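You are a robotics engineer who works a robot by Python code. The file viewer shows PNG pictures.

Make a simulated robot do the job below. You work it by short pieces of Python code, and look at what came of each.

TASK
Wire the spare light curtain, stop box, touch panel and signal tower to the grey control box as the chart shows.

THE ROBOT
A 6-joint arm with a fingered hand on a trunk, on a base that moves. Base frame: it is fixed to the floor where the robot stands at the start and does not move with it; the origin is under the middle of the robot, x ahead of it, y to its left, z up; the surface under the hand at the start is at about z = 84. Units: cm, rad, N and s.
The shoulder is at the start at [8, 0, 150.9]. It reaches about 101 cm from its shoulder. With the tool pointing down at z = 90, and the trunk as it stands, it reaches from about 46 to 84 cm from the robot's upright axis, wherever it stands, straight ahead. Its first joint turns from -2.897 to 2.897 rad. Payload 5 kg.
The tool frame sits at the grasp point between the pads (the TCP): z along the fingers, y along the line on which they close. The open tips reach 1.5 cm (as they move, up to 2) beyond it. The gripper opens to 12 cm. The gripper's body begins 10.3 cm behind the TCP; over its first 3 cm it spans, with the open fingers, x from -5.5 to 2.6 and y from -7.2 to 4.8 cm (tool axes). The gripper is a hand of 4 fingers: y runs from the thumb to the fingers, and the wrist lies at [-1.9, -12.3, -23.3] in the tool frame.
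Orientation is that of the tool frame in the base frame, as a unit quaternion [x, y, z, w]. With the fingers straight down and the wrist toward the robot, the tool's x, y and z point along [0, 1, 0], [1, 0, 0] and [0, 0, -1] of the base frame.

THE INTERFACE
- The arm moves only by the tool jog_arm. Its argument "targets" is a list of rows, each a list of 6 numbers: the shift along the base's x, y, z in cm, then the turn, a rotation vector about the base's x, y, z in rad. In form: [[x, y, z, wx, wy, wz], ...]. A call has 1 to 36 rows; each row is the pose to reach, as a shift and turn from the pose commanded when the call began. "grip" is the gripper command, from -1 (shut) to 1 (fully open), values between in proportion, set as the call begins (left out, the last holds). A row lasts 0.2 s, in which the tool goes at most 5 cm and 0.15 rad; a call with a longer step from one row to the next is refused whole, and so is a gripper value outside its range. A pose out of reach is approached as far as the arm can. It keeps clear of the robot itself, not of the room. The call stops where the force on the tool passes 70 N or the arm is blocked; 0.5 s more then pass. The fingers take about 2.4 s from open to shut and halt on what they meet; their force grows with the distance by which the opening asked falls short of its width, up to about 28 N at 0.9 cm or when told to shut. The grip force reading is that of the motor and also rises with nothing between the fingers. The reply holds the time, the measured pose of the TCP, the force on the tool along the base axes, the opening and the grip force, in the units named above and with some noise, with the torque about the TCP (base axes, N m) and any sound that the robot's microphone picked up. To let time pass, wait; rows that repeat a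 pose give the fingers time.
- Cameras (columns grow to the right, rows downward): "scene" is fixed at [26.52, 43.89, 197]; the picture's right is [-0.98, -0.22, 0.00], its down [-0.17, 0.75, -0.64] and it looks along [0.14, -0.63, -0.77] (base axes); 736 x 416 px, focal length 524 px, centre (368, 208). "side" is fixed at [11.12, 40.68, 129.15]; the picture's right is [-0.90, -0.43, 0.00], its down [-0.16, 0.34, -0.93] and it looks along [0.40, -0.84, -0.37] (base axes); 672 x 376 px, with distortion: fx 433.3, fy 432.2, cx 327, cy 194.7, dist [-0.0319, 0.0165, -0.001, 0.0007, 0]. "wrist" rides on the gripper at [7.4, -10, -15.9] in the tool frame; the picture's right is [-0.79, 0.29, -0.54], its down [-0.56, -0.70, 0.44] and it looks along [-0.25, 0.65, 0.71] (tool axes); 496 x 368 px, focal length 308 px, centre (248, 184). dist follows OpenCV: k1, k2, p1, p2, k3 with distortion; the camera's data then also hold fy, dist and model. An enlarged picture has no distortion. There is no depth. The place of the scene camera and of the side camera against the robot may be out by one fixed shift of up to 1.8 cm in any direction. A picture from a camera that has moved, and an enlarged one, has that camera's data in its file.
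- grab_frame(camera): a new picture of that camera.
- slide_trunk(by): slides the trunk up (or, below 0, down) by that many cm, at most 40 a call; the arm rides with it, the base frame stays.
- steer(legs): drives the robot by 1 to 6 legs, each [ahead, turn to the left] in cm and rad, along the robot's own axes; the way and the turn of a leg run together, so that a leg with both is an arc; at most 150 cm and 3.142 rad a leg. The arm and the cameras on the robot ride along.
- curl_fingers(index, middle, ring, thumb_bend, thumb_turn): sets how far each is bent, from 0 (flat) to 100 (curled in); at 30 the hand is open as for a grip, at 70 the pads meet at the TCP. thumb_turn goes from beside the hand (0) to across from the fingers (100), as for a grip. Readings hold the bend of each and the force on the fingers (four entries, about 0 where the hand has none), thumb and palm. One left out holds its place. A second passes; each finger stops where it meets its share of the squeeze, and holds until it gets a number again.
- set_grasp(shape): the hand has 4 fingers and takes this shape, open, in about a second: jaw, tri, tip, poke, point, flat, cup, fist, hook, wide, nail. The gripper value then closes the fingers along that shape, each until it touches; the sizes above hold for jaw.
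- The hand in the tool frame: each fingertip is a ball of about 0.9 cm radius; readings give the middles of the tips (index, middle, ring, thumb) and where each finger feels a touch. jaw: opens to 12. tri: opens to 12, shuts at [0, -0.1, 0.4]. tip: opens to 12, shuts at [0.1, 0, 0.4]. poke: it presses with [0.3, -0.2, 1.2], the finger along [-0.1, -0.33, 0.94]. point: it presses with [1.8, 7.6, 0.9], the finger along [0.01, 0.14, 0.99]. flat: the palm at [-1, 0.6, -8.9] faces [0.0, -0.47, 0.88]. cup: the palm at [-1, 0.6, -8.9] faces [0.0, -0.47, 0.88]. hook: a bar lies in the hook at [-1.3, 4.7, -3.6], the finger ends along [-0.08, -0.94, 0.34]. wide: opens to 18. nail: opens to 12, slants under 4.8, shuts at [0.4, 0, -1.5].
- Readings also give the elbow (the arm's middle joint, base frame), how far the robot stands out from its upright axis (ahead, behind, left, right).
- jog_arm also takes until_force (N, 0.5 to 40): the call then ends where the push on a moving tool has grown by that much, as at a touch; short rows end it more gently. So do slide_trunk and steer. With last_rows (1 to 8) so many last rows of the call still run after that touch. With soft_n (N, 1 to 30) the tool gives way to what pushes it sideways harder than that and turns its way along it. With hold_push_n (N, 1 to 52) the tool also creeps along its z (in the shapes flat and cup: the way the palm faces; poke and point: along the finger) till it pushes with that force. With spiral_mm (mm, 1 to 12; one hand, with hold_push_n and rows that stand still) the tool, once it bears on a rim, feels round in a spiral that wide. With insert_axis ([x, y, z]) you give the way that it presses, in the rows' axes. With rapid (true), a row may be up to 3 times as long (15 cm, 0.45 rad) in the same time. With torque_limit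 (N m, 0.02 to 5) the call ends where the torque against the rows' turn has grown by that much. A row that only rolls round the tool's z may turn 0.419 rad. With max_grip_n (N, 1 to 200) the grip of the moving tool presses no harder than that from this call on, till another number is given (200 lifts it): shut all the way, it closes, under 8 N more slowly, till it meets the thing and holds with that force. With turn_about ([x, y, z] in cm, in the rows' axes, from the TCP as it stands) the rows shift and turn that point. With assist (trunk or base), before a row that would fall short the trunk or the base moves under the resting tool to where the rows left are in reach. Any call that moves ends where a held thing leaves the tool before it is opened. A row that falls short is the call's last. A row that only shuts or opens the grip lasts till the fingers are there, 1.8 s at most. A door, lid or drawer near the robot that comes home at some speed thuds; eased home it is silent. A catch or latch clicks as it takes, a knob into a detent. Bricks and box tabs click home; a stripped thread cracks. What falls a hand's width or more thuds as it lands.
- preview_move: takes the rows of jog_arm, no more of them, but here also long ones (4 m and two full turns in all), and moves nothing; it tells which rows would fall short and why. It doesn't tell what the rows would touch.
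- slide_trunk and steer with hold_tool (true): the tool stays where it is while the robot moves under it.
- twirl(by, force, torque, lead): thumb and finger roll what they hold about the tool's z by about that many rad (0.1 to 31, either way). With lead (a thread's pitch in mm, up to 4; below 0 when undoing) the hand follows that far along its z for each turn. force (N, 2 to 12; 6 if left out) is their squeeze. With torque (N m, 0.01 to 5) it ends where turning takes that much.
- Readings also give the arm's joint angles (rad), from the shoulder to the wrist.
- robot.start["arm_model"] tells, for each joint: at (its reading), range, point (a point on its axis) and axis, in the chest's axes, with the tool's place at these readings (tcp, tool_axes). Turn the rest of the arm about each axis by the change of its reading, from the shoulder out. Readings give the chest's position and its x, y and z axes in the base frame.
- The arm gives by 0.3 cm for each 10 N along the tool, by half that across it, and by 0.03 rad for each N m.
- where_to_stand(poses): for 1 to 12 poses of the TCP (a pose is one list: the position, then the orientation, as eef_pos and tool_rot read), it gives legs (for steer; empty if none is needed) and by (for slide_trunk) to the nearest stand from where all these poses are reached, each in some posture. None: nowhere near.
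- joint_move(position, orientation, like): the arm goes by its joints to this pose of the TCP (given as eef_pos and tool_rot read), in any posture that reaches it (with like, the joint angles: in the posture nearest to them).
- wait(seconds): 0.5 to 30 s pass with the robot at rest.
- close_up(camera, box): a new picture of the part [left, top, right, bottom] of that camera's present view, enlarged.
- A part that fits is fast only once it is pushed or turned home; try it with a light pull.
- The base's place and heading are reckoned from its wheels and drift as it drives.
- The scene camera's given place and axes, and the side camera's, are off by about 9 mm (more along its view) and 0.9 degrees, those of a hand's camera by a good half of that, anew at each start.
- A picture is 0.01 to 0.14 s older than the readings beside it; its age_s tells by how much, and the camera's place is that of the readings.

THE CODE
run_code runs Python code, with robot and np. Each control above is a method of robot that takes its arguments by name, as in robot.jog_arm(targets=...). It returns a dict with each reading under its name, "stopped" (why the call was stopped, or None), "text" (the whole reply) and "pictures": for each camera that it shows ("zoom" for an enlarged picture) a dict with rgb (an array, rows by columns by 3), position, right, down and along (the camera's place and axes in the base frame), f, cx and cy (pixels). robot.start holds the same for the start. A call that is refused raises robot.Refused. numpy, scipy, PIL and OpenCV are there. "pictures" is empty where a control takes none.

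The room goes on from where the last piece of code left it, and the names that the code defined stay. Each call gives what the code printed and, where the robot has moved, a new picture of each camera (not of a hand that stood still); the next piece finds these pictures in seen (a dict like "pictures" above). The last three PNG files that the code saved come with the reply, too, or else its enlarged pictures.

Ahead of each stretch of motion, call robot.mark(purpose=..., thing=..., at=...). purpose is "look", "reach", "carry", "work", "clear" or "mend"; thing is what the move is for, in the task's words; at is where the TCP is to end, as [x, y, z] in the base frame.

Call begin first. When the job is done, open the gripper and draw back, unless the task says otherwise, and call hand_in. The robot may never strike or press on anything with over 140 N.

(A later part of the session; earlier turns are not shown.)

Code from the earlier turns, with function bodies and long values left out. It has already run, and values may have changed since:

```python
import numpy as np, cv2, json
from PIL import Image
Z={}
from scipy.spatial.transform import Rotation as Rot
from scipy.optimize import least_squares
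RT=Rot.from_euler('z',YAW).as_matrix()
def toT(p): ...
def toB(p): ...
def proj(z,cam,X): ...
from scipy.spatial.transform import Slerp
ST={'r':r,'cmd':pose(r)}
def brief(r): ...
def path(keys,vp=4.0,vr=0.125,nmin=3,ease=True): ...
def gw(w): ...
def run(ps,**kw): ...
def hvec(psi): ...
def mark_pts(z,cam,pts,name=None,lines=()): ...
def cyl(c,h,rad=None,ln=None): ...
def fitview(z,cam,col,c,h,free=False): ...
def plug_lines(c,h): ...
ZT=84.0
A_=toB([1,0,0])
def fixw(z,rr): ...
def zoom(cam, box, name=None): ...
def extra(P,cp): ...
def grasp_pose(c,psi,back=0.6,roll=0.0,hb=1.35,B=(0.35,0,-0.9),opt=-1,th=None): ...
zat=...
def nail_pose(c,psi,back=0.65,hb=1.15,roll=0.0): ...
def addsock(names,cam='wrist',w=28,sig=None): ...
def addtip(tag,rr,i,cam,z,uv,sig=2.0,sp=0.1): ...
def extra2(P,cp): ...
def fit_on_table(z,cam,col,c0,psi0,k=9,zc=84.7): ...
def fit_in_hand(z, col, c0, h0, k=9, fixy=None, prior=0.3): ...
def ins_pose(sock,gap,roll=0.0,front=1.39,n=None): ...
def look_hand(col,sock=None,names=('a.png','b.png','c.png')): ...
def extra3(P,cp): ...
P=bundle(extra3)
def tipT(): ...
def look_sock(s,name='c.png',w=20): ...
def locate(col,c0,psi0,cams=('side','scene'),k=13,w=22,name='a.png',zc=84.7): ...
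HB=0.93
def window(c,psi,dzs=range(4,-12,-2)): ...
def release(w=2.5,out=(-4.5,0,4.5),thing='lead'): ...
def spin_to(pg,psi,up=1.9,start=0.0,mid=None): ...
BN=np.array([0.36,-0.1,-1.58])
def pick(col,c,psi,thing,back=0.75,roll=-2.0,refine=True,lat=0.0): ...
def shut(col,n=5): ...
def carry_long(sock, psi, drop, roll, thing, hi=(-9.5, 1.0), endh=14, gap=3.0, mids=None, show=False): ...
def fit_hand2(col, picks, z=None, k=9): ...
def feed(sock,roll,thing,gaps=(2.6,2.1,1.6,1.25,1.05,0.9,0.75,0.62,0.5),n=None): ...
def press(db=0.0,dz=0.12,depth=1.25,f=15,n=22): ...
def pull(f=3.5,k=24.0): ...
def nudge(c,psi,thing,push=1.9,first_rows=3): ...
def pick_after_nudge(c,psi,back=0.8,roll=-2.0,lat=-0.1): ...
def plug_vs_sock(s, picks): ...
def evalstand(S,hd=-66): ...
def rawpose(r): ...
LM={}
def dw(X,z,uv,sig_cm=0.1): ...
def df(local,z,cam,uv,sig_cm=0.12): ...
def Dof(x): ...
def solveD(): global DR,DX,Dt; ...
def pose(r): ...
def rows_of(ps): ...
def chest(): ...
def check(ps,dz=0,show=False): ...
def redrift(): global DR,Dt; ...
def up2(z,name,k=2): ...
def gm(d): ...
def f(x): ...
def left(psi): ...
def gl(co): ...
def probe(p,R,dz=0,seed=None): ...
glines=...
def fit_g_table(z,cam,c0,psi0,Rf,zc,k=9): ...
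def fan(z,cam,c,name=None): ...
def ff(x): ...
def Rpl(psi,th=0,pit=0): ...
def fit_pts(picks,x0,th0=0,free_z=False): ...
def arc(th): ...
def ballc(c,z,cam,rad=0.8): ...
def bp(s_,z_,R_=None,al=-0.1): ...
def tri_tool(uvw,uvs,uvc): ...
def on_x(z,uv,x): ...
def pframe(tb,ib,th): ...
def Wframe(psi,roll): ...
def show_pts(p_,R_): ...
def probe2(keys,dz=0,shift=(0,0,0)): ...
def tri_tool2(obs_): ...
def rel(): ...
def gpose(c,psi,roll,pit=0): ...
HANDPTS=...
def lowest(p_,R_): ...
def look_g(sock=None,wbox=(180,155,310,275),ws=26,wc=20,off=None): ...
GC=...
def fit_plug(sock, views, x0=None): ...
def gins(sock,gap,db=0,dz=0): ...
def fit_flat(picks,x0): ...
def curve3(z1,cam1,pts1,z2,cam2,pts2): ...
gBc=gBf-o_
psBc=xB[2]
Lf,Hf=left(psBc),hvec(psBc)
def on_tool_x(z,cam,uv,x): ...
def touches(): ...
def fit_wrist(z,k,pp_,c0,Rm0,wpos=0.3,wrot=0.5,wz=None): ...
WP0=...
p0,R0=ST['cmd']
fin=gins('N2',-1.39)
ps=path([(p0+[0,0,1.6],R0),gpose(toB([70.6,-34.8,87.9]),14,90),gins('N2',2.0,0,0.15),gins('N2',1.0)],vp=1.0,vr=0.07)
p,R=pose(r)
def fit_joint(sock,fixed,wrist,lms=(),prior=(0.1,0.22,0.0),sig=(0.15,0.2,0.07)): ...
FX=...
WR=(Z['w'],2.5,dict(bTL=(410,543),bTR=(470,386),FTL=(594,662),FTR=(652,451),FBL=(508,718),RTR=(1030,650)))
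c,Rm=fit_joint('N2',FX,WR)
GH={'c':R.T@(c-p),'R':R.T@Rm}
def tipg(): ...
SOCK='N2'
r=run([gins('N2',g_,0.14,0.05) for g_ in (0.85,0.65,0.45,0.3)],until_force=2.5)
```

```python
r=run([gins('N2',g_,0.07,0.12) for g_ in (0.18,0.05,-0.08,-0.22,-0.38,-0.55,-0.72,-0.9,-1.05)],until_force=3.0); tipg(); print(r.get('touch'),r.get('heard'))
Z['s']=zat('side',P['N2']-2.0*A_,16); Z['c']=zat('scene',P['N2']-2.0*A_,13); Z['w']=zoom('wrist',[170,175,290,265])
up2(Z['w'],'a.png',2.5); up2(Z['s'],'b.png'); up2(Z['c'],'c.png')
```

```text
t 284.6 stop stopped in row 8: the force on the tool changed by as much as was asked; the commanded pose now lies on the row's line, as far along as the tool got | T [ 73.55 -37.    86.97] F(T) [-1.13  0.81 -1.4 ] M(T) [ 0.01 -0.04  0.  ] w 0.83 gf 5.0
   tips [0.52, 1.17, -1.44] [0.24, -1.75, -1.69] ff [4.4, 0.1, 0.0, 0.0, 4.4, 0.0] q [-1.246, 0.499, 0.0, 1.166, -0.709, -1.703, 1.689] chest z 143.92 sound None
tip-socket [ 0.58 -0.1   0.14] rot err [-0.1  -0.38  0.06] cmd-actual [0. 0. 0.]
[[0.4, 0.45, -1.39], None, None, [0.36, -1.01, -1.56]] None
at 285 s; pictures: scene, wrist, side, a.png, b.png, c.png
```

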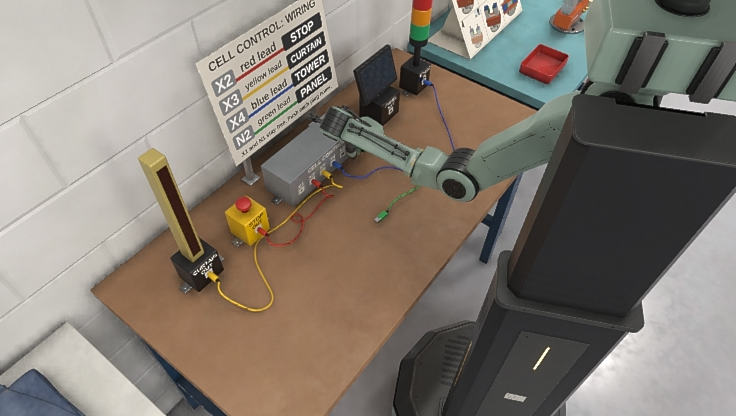

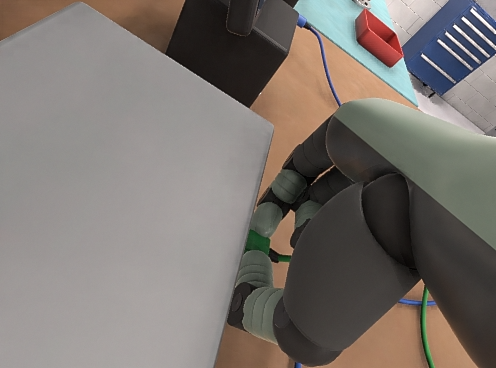

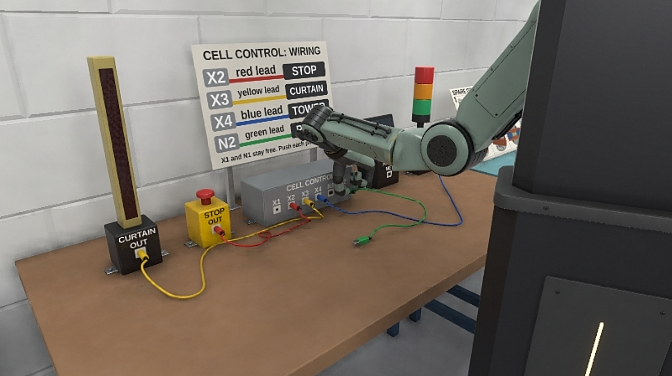

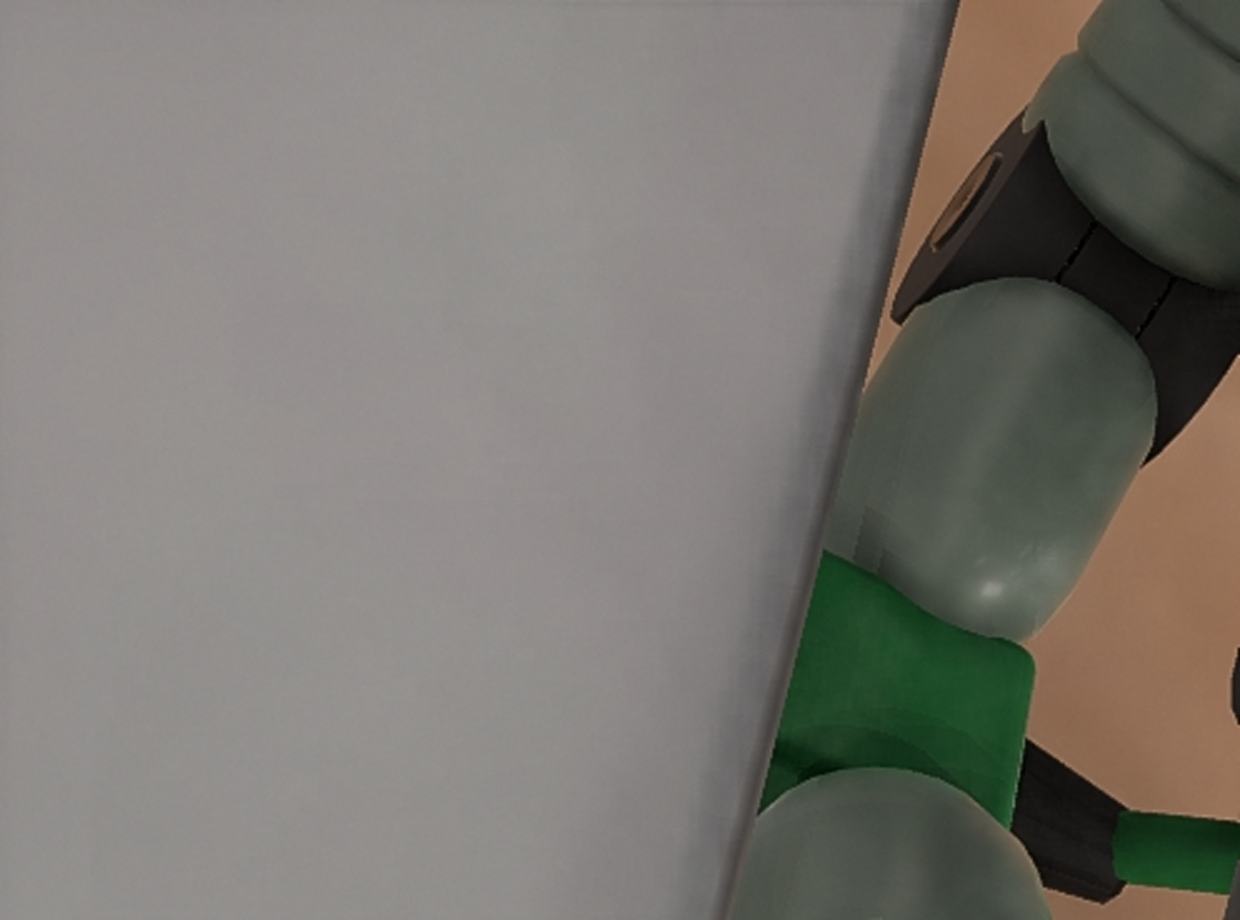

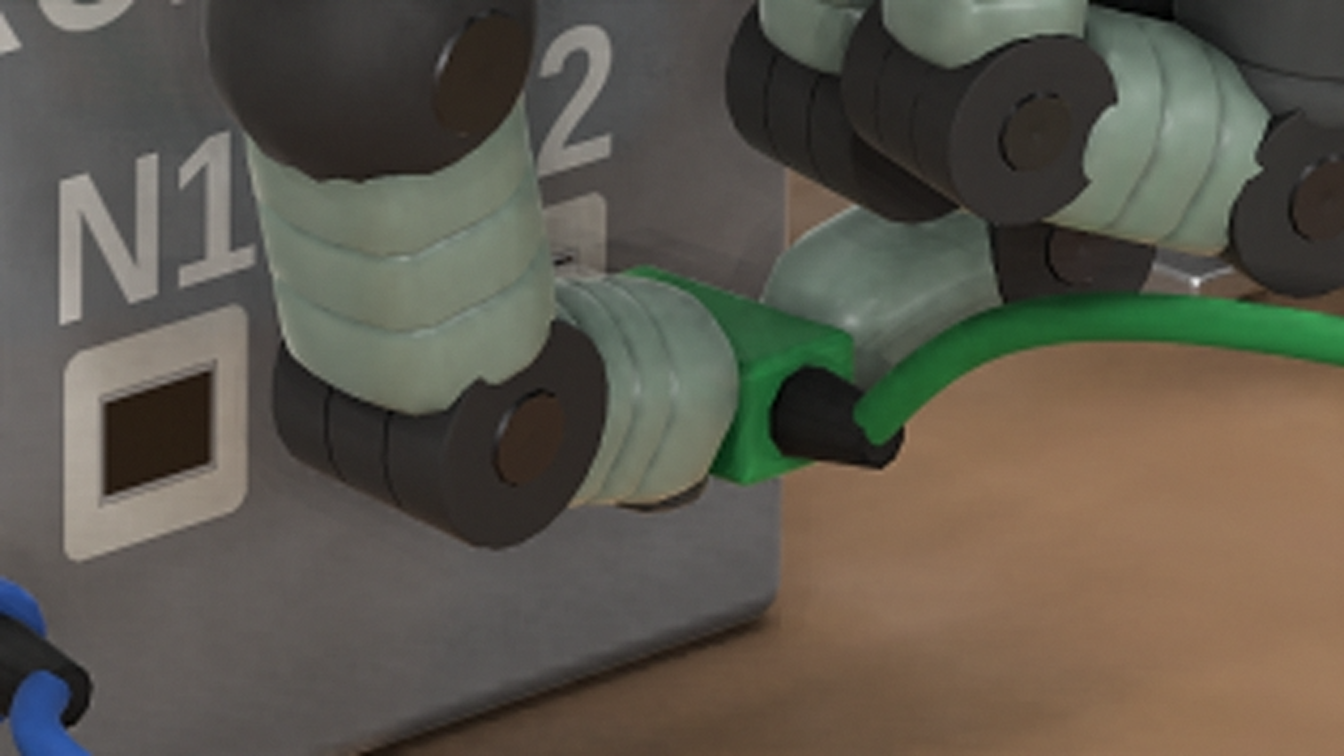

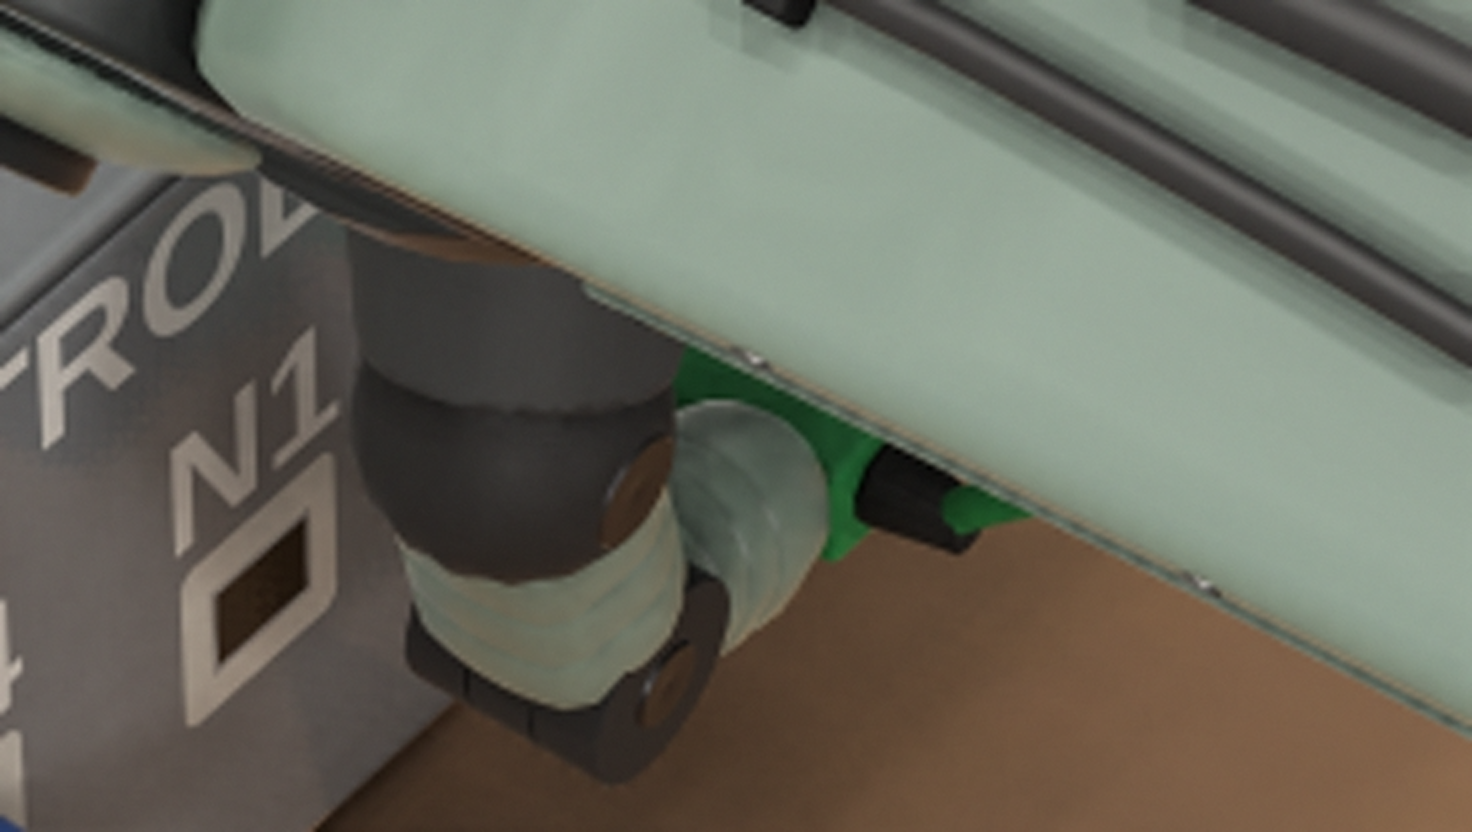

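```python
r=press(db=0.12,dz=-0.03,depth=1.4,f=15,n=20); tipg()
Z['s']=zat('side',P['N2']-2.0*A_,16); up2(Z['s'],'b.png')
```

```text
t 287.3 stop None | T [ 74.68 -36.78  86.85] F(T) [-8.15 -0.13  0.  ] M(T) [ 0.03 -0.13  0.02] w 0.68 gf 20.2
   tips [0.52, 1.17, -1.44] [0.14, -1.52, -1.71] ff [20.4, 0.1, 0.0, 0.1, 19.4, 0.0] q [-1.246, 0.538, 0.0, 1.098, -0.707, -1.682, 1.712] chest z 144.05 sound None
heard snap [[0.22, 0.65, -0.99], None, None, [-0.16, -0.88, -1.03]]
tip-socket [1.71 0.12 0.03] rot err [ 0.04 -0.47 -0.04] cmd-actual [ 0.27 -0.11  0.09]
at 287 s; pictures: scene, wrist, side, b.png
```

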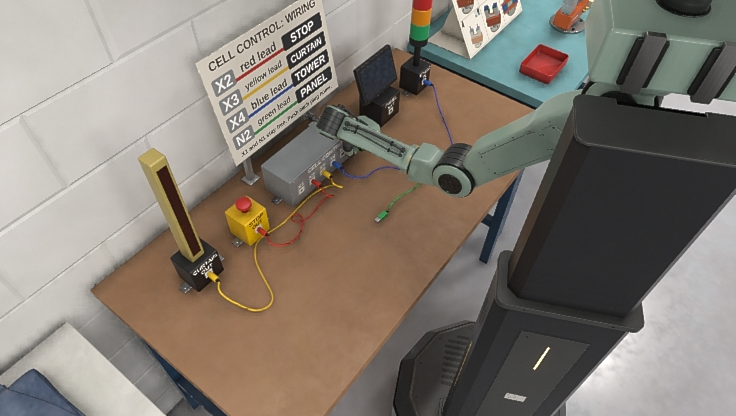

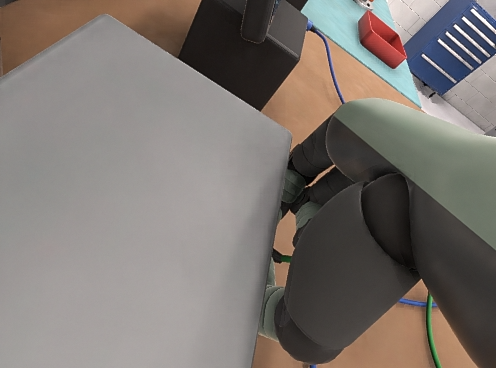

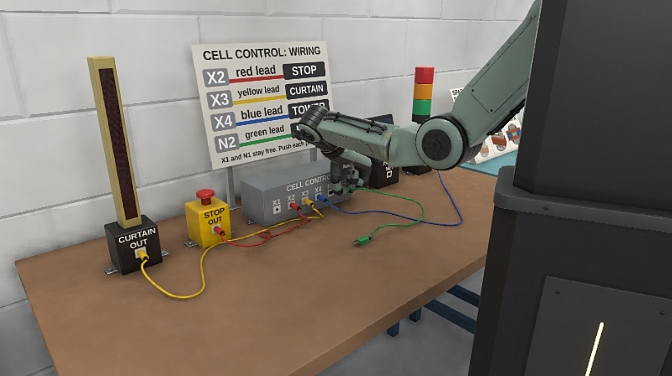

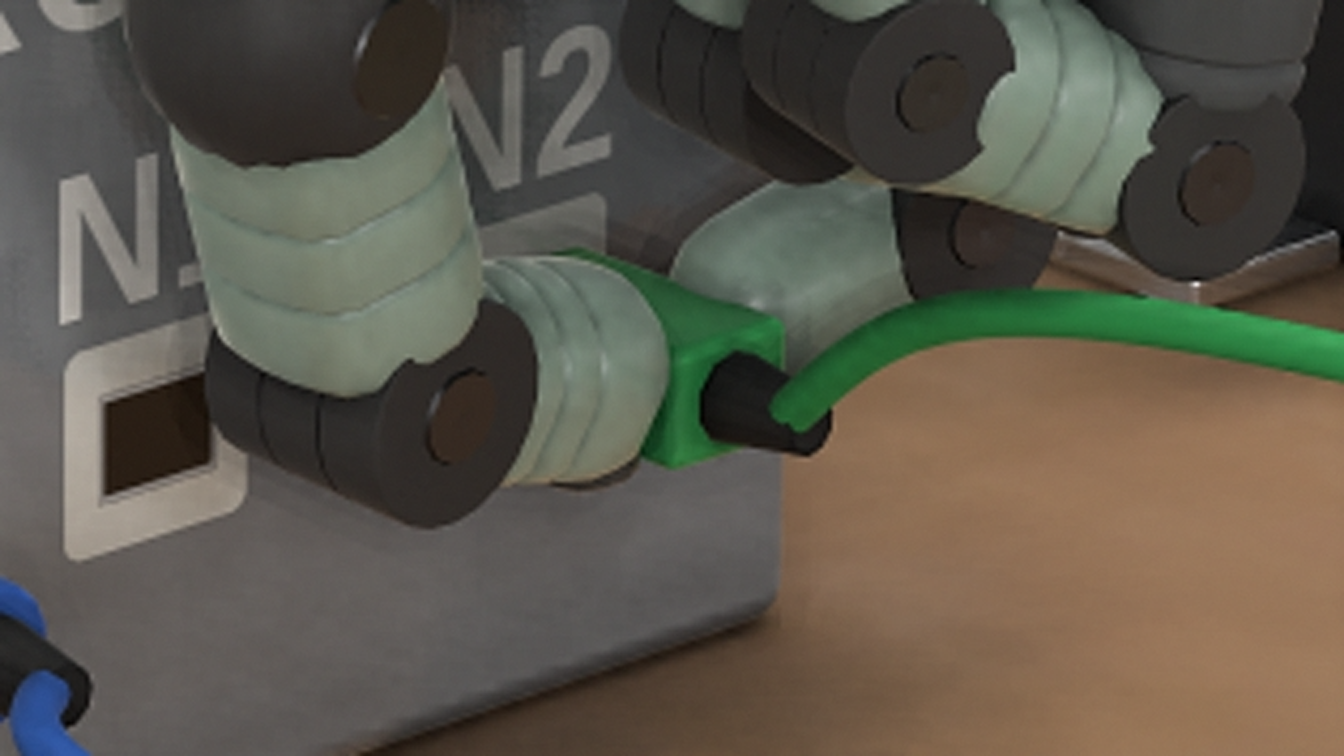

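```python
r=pull(f=6); tipg()
```

```text
t 288.5 stop None | T [ 74.49 -36.66  86.87] F(T) [ 1.12 -1.03 -1.  ] M(T) [0.03 0.   0.07] w 0.7 gf 12.3
   tips [0.52, 1.17, -1.44] [0.35, -1.69, -1.63] ff [13.4, 0.0, 0.0, 0.0, 12.6, 0.0] q [-1.248, 0.527, 0.0, 1.119, -0.707, -1.688, 1.703] chest z 143.83 sound None
mean None None
tip-socket [1.51 0.25 0.03] rot err [-0.01 -0.24  0.17] cmd-actual [-0.12 -0.22  0.07]
at 289 s; pictures: scene, wrist, side
```

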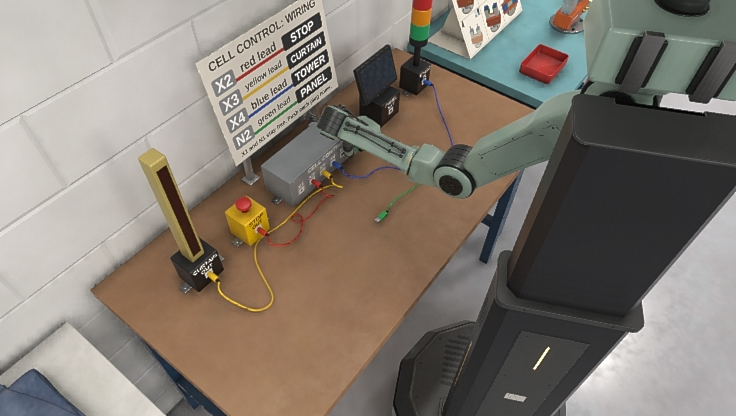

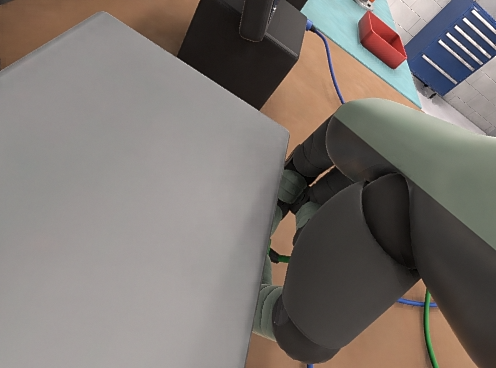

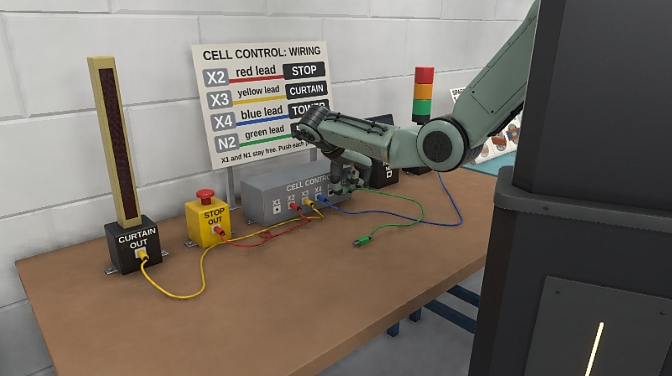

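```python
c2_=toB([55.4,-22.8,84.6])
Z['s2']=zat('side',c2_,20); Z['c2']=zat('scene',c2_,15); up2(Z['s2'],'a.png'); up2(Z['c2'],'b.png')
Z['s3']=zoom('side',[310,160,470,255],'c.png')
```

```text
at 289 s; pictures: a.png, b.png, c.png
```

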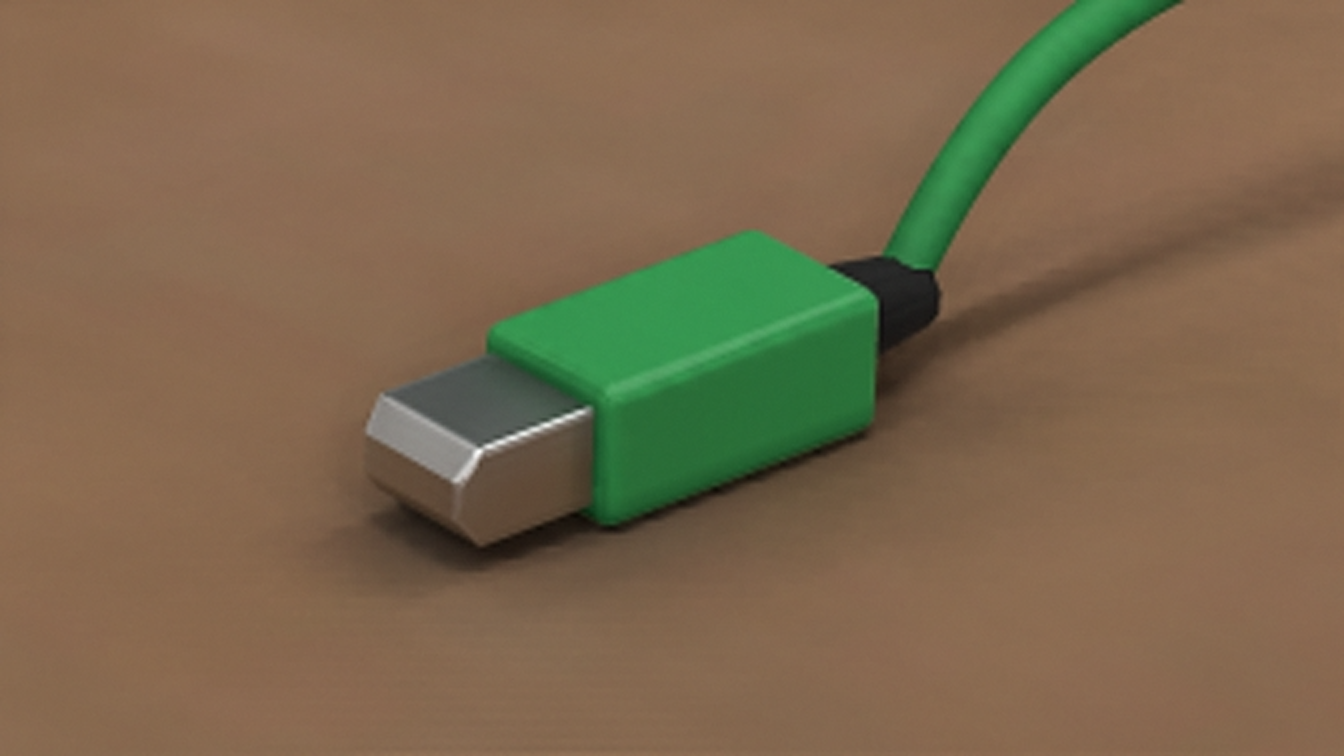

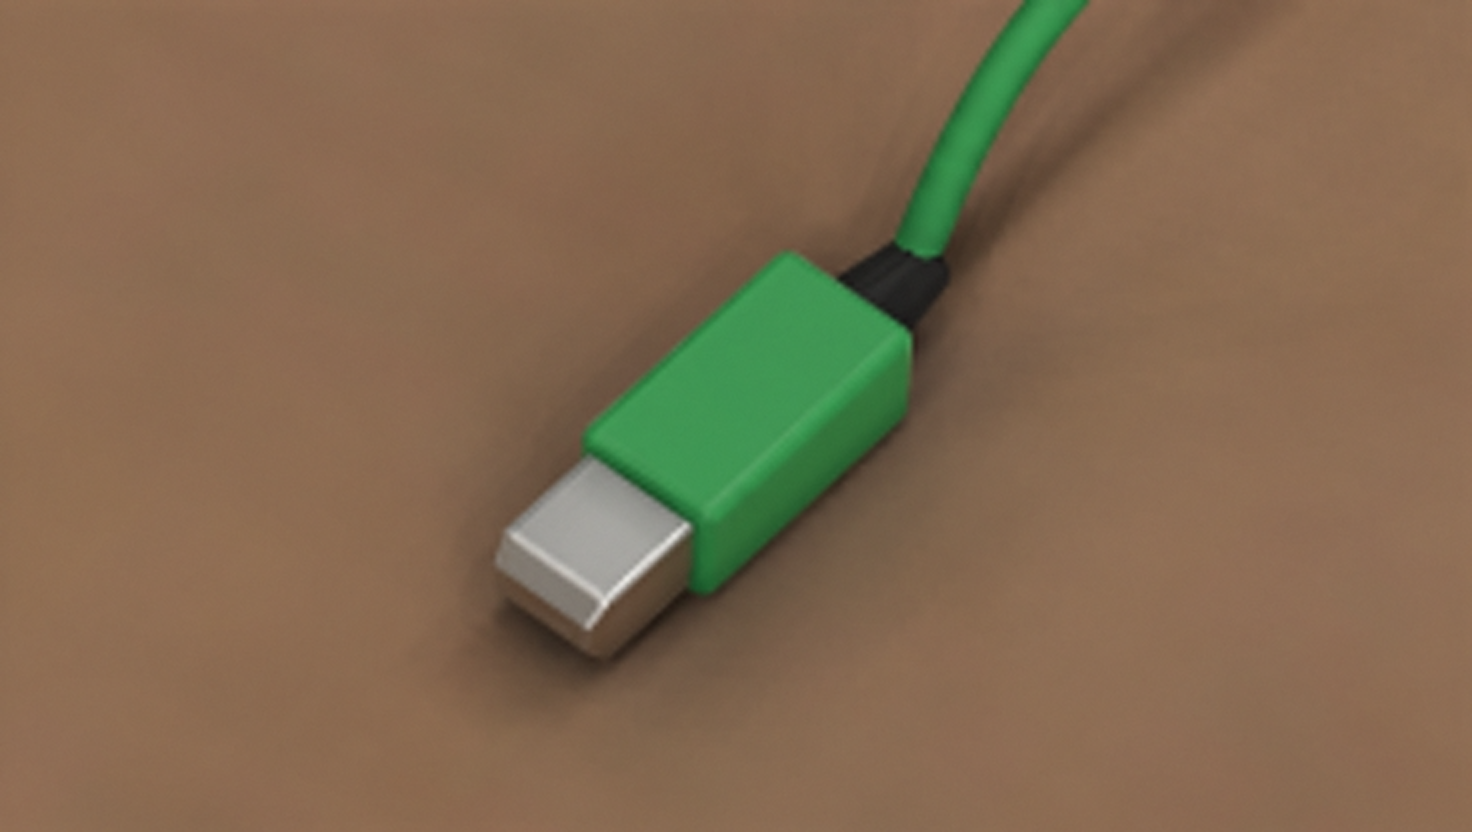

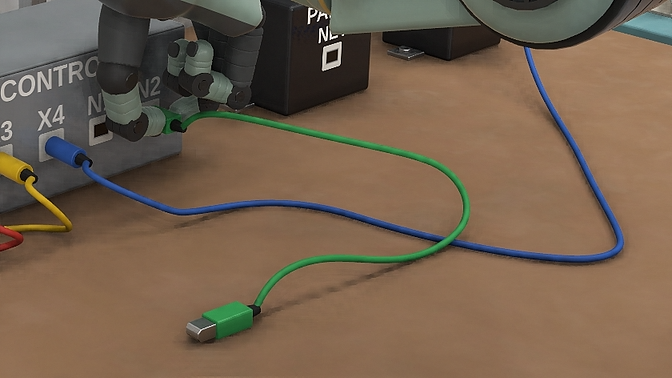

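```python
xA=fit_flat([(Z['s2'],'side',2,dict(FTL=(606,395),FTR=(487,330),RTR=(755,227),RTL=(880,294),RBL=(875,428),FBL=(606,530),bTL=(481,450),bTR=(385,394),bBL=(481,548))),
             (Z['c2'],'scene',2,dict(FTL=(706,517),FTR=(584,434),RTR=(789,248),RTL=(914,337),RBL=(908,410),FBL=(704,599),bTL=(606,598),bTR=(508,530),bBL=(603,660)))],[55,-22.8,88])
gAf=toB([xA[0],xA[1],84.57]); hA,lA=hvec(xA[2]),left(xA[2])
green=curve3(Z['c2'],'scene',np.array([(925,245),(950,160),(990,85),(1050,10)])/2,Z['s2'],'side',np.array([(910,262),(950,180),(1000,100),(1070,35),(1150,-5),(1250,-35)])/2)
for b_ in green: X=toB(b_[:3]); print('green',b_.round(1),'along %.1f left %.1f'%((X-gAf)@hA,(X-gAf)@lA))
gBc=gAf-toB([0.0,0.2,0]); psBc=xA[2]; Lf,Hf=left(psBc),hvec(psBc)
pg,Rg=grasp_pose(gBc,psBc,back=0.62,roll=0.0,hb=HB,B=BN,opt=1,th=6)
p0,R0=ST['cmd']; sl=Slerp([0,1],Rot.from_matrix([R0,Rg]))
rel_=[(p0,R0),(p0+toB([-0.05,0,0.05]),R0),(p0+toB([-0.2,0,0.5]),R0),(p0+toB([-0.7,0,1.6]),R0),(p0+toB([-1.7,0.2,3.0]),R0)]
keep=ST['cmd']; ST['cmd']=rel_[-1]
ps=path([(toB([66,-33.5,92.3]),sl(0.22).as_matrix()),(toB([57.5,-26,91]),sl(0.8).as_matrix()),(pg+[0,0,2.6],Rg)],vp=3.0,vr=0.12); ST['cmd']=keep
check(rel_+ps+[(pg,Rg)])
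for p_,R_ in ps: print(toT(p_).round(1),toT(p_+R_@np.array(HANDPTS['cam'][0])).round(0))
print(robot.preview_move(targets=rows_of(rel_+ps+[(pg,Rg)]))['text'][:200])
GH0=GH; GH={'c':Rg.T@(gBc-pg),'R':Rg.T@Rpl(psBc,90)}; fin=gins('PAN',-1.39); show_pts(*fin); print(probe2([(pg,Rg),gins('PAN',4),fin])); GH=GH0
```

```text
a,b,psi,roll,z,pitch [ 55.29 -22.79  85.96  90.38  84.62  -0.09] res 0.018
green [ 55.1 -25.1  85.    0.1] along -2.3 left 0.1
green [ 55.3 -25.7  85.4   0.2] along -2.9 left -0.2
green [ 55.3 -26.2  85.9   0.1] along -3.4 left -0.2
green [ 55.2 -27.   86.3   0.2] along -4.2 left -0.2
rows 22 ik worst 0.0 q end [-1.22 -0.22  0.    2.   -0.02 -1.12  0.21] min [-1.33 -0.22  0.    1.12 -0.72 -1.8   0.21] max [-1.22  0.52  0.    2.15 -0.02 -1.12  1.7 ]
[ 71.8 -36.3  90.3] [ 78. -26. 106.]
[ 70.1 -35.6  91. ] [ 76. -24. 107.]
[ 67.9 -34.5  91.9] [ 72. -23. 108.]
[ 66.1 -33.5  92.3] [ 69. -22. 108.]
[ 64.7 -32.6  92.3] [ 66. -20. 108.]
[ 63.4 -31.6  92.2] [ 64. -19. 108.]
[ 62.3 -30.7  92.1] [ 61. -19. 108.]
[ 61.3 -29.7  92. ] [ 59. -18. 108.]
[ 60.3 -28.8  91.9] [ 57. -17. 108.]
[ 59.4 -27.9  91.6] [ 55. -17. 108.]
[ 58.6 -27.1  91.4] [ 53. -17. 108.]
[ 57.7 -26.2  91.1] [ 51. -17. 108.]
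[ 56.9 -25.4  90.3] [ 49. -17. 107.]
[ 56.1 -24.6  88.4] [ 47. -17. 105.]
[ 55.6 -24.1  86.7] [ 46. -17. 103.]
[ 55.3 -23.8  85.9] [ 46. -17. 103.]
every row is in reach
fingertips at the last pose, as now bent (base frame): [[41.4, -44.7, 84.7], [39.1, -45.9, 90.2], [37.7, -47.7, 90.6], [38.8, -43.5, 84.9]]
     {'cam': [80.3, -46.4, 103.4], 'wrist': [70.3, -44.1, 109.8], 'MCP': [75.3, -59.9, 95.3], 'PIP': [75.2, -61.3, 91.1], 'DIP': [75.4, -60.4, 88.4], 'ringMCP': [69.3, -59.9, 95.1], 'ringPIP': [70.4, -59.6, 90.2], 'thDIP': [75.4, -55.6, 89.3], 'thMCP': [75.1, -53.5, 92.1], 'thBase': [74.0, -52.4, 97.9]}
[(array([-1.22, -0.22,  0.  ,  2.  , -0.02, -1.12,  0.21]), np.float64(0.01), np.float64(0.0)), (array([-0.86,  0.38,  0.  ,  1.38, -0.6 , -1.48,  1.31]), np.float64(0.0), np.float64(0.0)), (array([-0.88,  0.52,  0.  ,  1.14, -0.61, -1.42,  1.38]), np.float64(0.01), np.float64(0.01))]
at 289 s; pictures: scene, wrist, side
```

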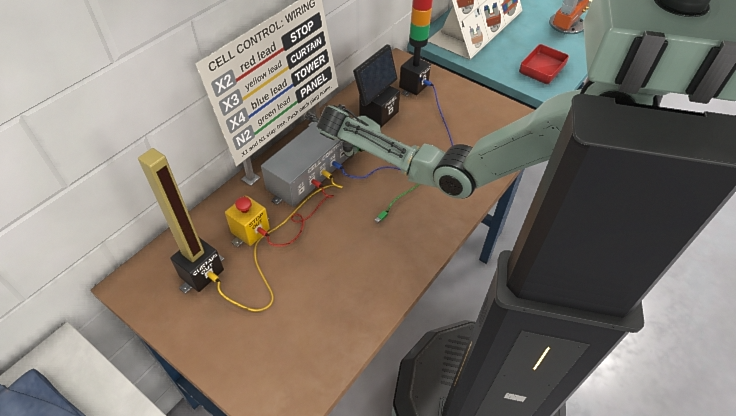

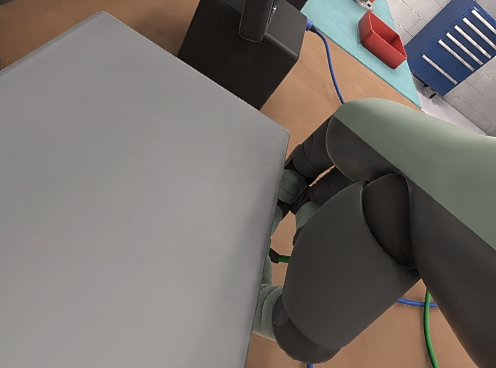

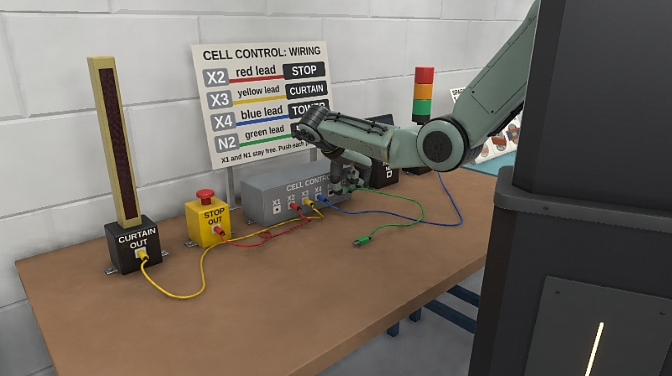

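```python
robot.mark(purpose='clear',thing='green lead',at=rel_[-1][0].tolist())
r=run([rel_[0]]+rel_,grip=gw(2.65))
robot.mark(purpose='reach',thing='green lead',at=pg.tolist())
r=run(ps)
p,R=pose(r); ft=np.array(r['fingertips']); ib,tb=p+R@ft[0],p+R@ft[3]; rel()
Z['w']=zoom('wrist',[170,190,320,310])
c2,p2,e=fit_g_table(Z['w'],'wrist',gBc,psBc,lambda x:Rpl(x,90),84.57,k=13); print('wrist',toT(c2),p2,e,'along/left',(c2-gBc)@Hf,(c2-gBc)@Lf)
Image.fromarray(np.hstack([Z['w']['rgb'],mark_pts(Z['w'],'wrist',[ib,tb],None,glines(gBc,Rpl(psBc,90)))])).save('a.png')
def look_home(s,name):
    Z['s2']=zat('side',P[s]-2*A_,16); Z['c2']=zat('scene',P[s]-2*A_,13); L_=glines(P[s]-1.39*A_,Rpl(0,90)); L_=L_[:2]+L_[4:8]
    Image.fromarray(np.hstack([np.vstack([Z['s2']['rgb'],Z['c2']['rgb'][:,:672]]),np.vstack([mark_pts(Z['s2'],'side',[],None,L_),mark_pts(Z['c2'],'scene',[],None,L_)[:,:672]])])).save(name)
look_home('N2','b.png')
```

```text
t 291.2 stop None | T [ 72.66 -36.66  89.84] F(T) [-0.12  0.27 -0.3 ] M(T) [-0.02 -0.02  0.  ] w 2.7 gf 0.0
   tips [0.38, 2.34, -1.46] [0.3, -2.21, -1.72] ff [0.0, 0.1, 0.1, 0.1, 0.0, 0.0] q [-1.255, 0.478, 0.0, 1.288, -0.721, -1.784, 1.63] chest z 143.83 sound None
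t 294.9 stop None | T [ 55.42 -23.6   85.8 ] F(T) [-0.24 -0.44 -1.  ] M(T) [-0.02 -0.04  0.01] w 2.69 gf 0.1
   tips [0.38, 2.34, -1.46] [0.3, -2.21, -1.72] ff [0.0, 0.1, 0.0, 0.0, 0.1, 0.0] q [-1.23, -0.213, 0.0, 2.063, -0.026, -1.197, 0.215] chest z 143.83 sound None
thumb left 2.04 along -0.47 z 3.54 | index left -2.51 along -0.38 z 3.29
wrist [ 55.35 -22.94  84.57] 90.94309936726518 9.849734460939352 along/left 0.05452072942851566 -0.06112324297850661
at 295 s; pictures: scene, wrist, side, a.png, b.png
```

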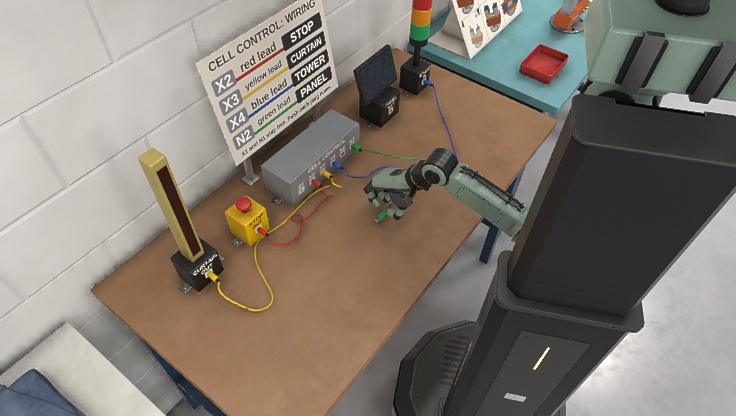

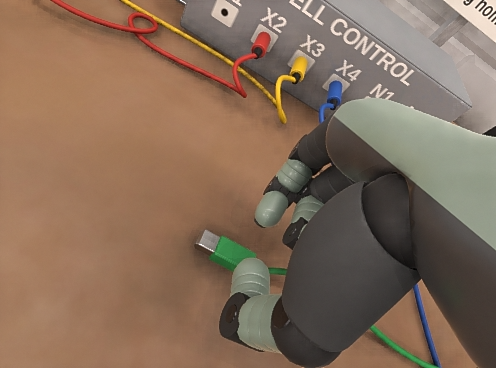

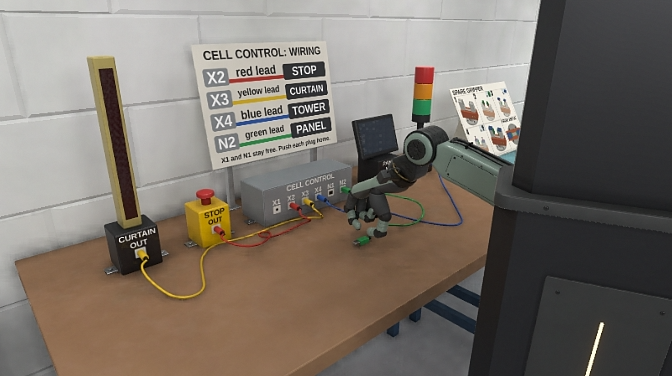

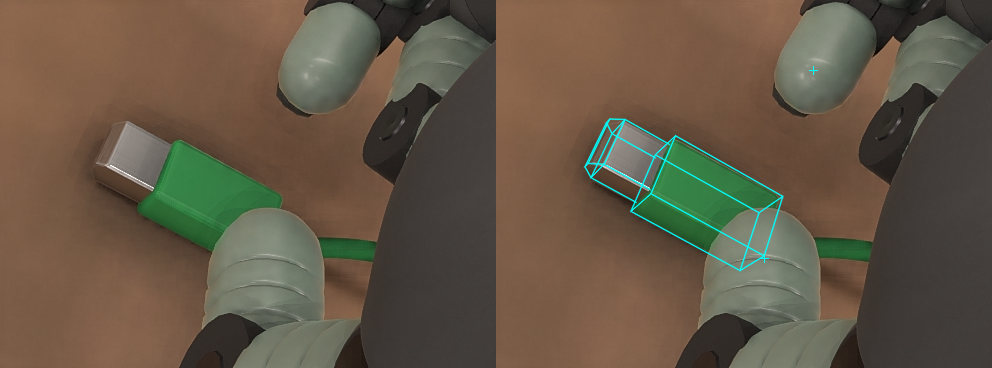

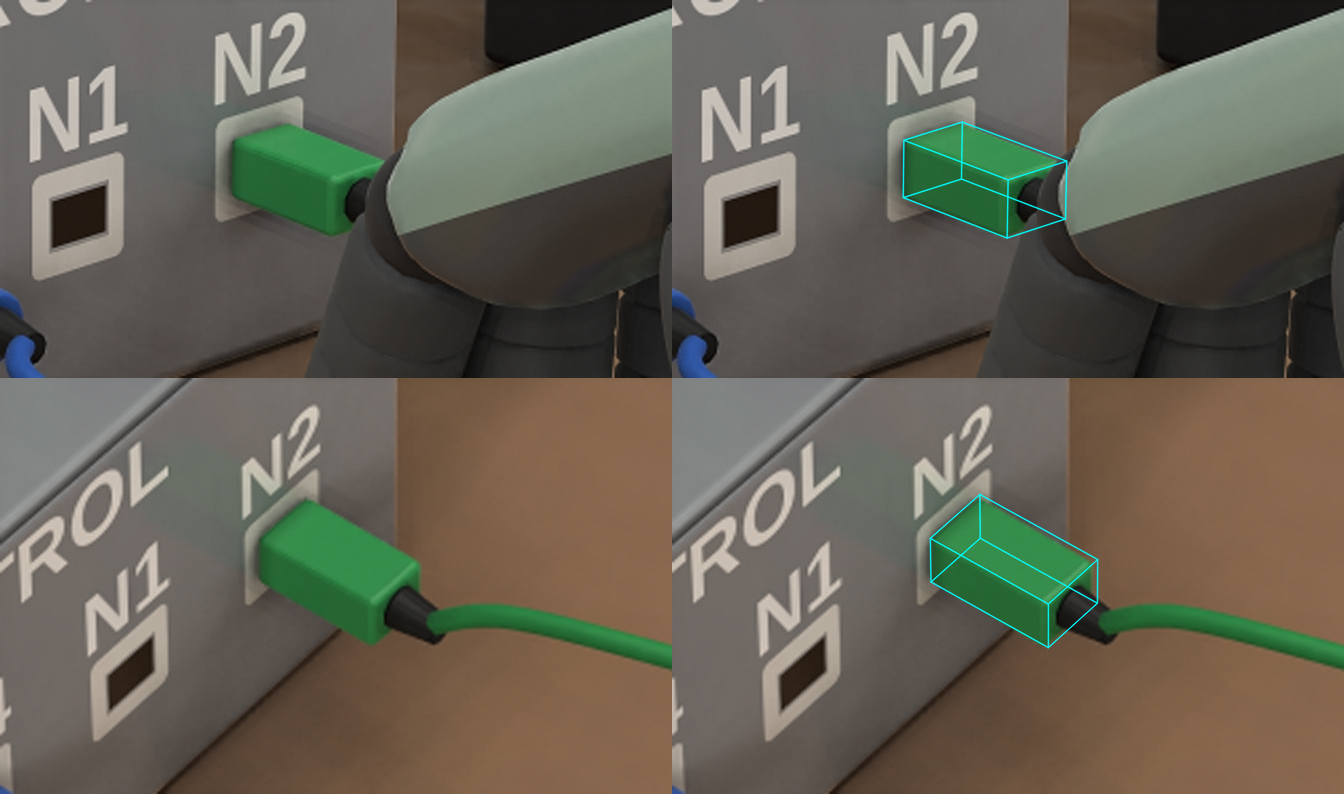

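```python
pg,Rg=grasp_pose(gBc,psBc,back=0.72,roll=-2.0,hb=HB,B=BN,opt=1,th=6); pg=pg+0.08*Lf
r=run([(pg+[0,0,d],Rg) for d in (1.9,1.2,0.7,0.35,0.15,0.0,-0.12,-0.24,-0.36)],until_force=3.0)
p,R=pose(r); ft=np.array(r['fingertips']); ib,tb=p+R@ft[0],p+R@ft[3]; rel(); touches()
if r['stopped'] and max(ib[2],tb[2])-ZT<1.2:
    p0,R0=ST['cmd']
    r=run([(p0,R0)]*3,grip=-1,max_grip_n=5,hold_push_n=3)
    p,R=pose(r); ft=np.array(r['fingertips']); ib,tb=p+R@ft[0],p+R@ft[3]; rel(); touches()
Z['w']=zoom('wrist',[185,190,295,272]); up2(Z['w'],'a.png',2.5); Z['s']=zat('side',gBc+[0,0,1],26,'b.png'); Z['c']=zat('scene',gBc+[0,0,1],22,'c.png')
```

```text
t 297.4 stop stopped in row 9: the force on the tool changed by as much as was asked; the commanded pose now lies on the row's line, as far along as the tool got | T [ 55.41 -23.76  83.35] F(T) [ 0.2  -0.46  2.2 ] M(T) [-0.01  0.05  0.01] w 2.62 gf 0.0
   tips [0.38, 2.34, -1.46] [0.3, -2.21, -1.72] ff [0.1, 0.0, 0.1, 0.1, 1.8, 0.0] q [-1.232, -0.243, 0.0, 2.002, -0.038, -1.077, 0.22] chest z 143.83 sound None
thumb left 2.09 along -0.63 z 1.02 | index left -2.46 along -0.54 z 0.91
3 touch left 1.89 along -0.98 z 0.00
t 299.4 stop None | T [ 55.19 -23.79  83.22] F(T) [ 0.13 -0.05  3.1 ] M(T) [0.01 0.02 0.  ] w 1.07 gf 5.2
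   tips [0.56, 1.22, -1.47] [0.25, -1.64, -1.83] ff [5.1, 0.0, 0.0, 0.0, 6.3, 0.0] q [-1.232, -0.243, 0.0, 1.998, -0.038, -1.07, 0.22] chest z 143.91 sound None
thumb left 1.74 along -0.74 z 1.01 | index left -1.13 along -0.41 z 0.78
0 touch left -0.64 along -0.53 z 0.53
3 touch left 1.17 along -0.85 z 0.61
at 299 s; pictures: scene, wrist, side, a.png, b.png, c.png
```

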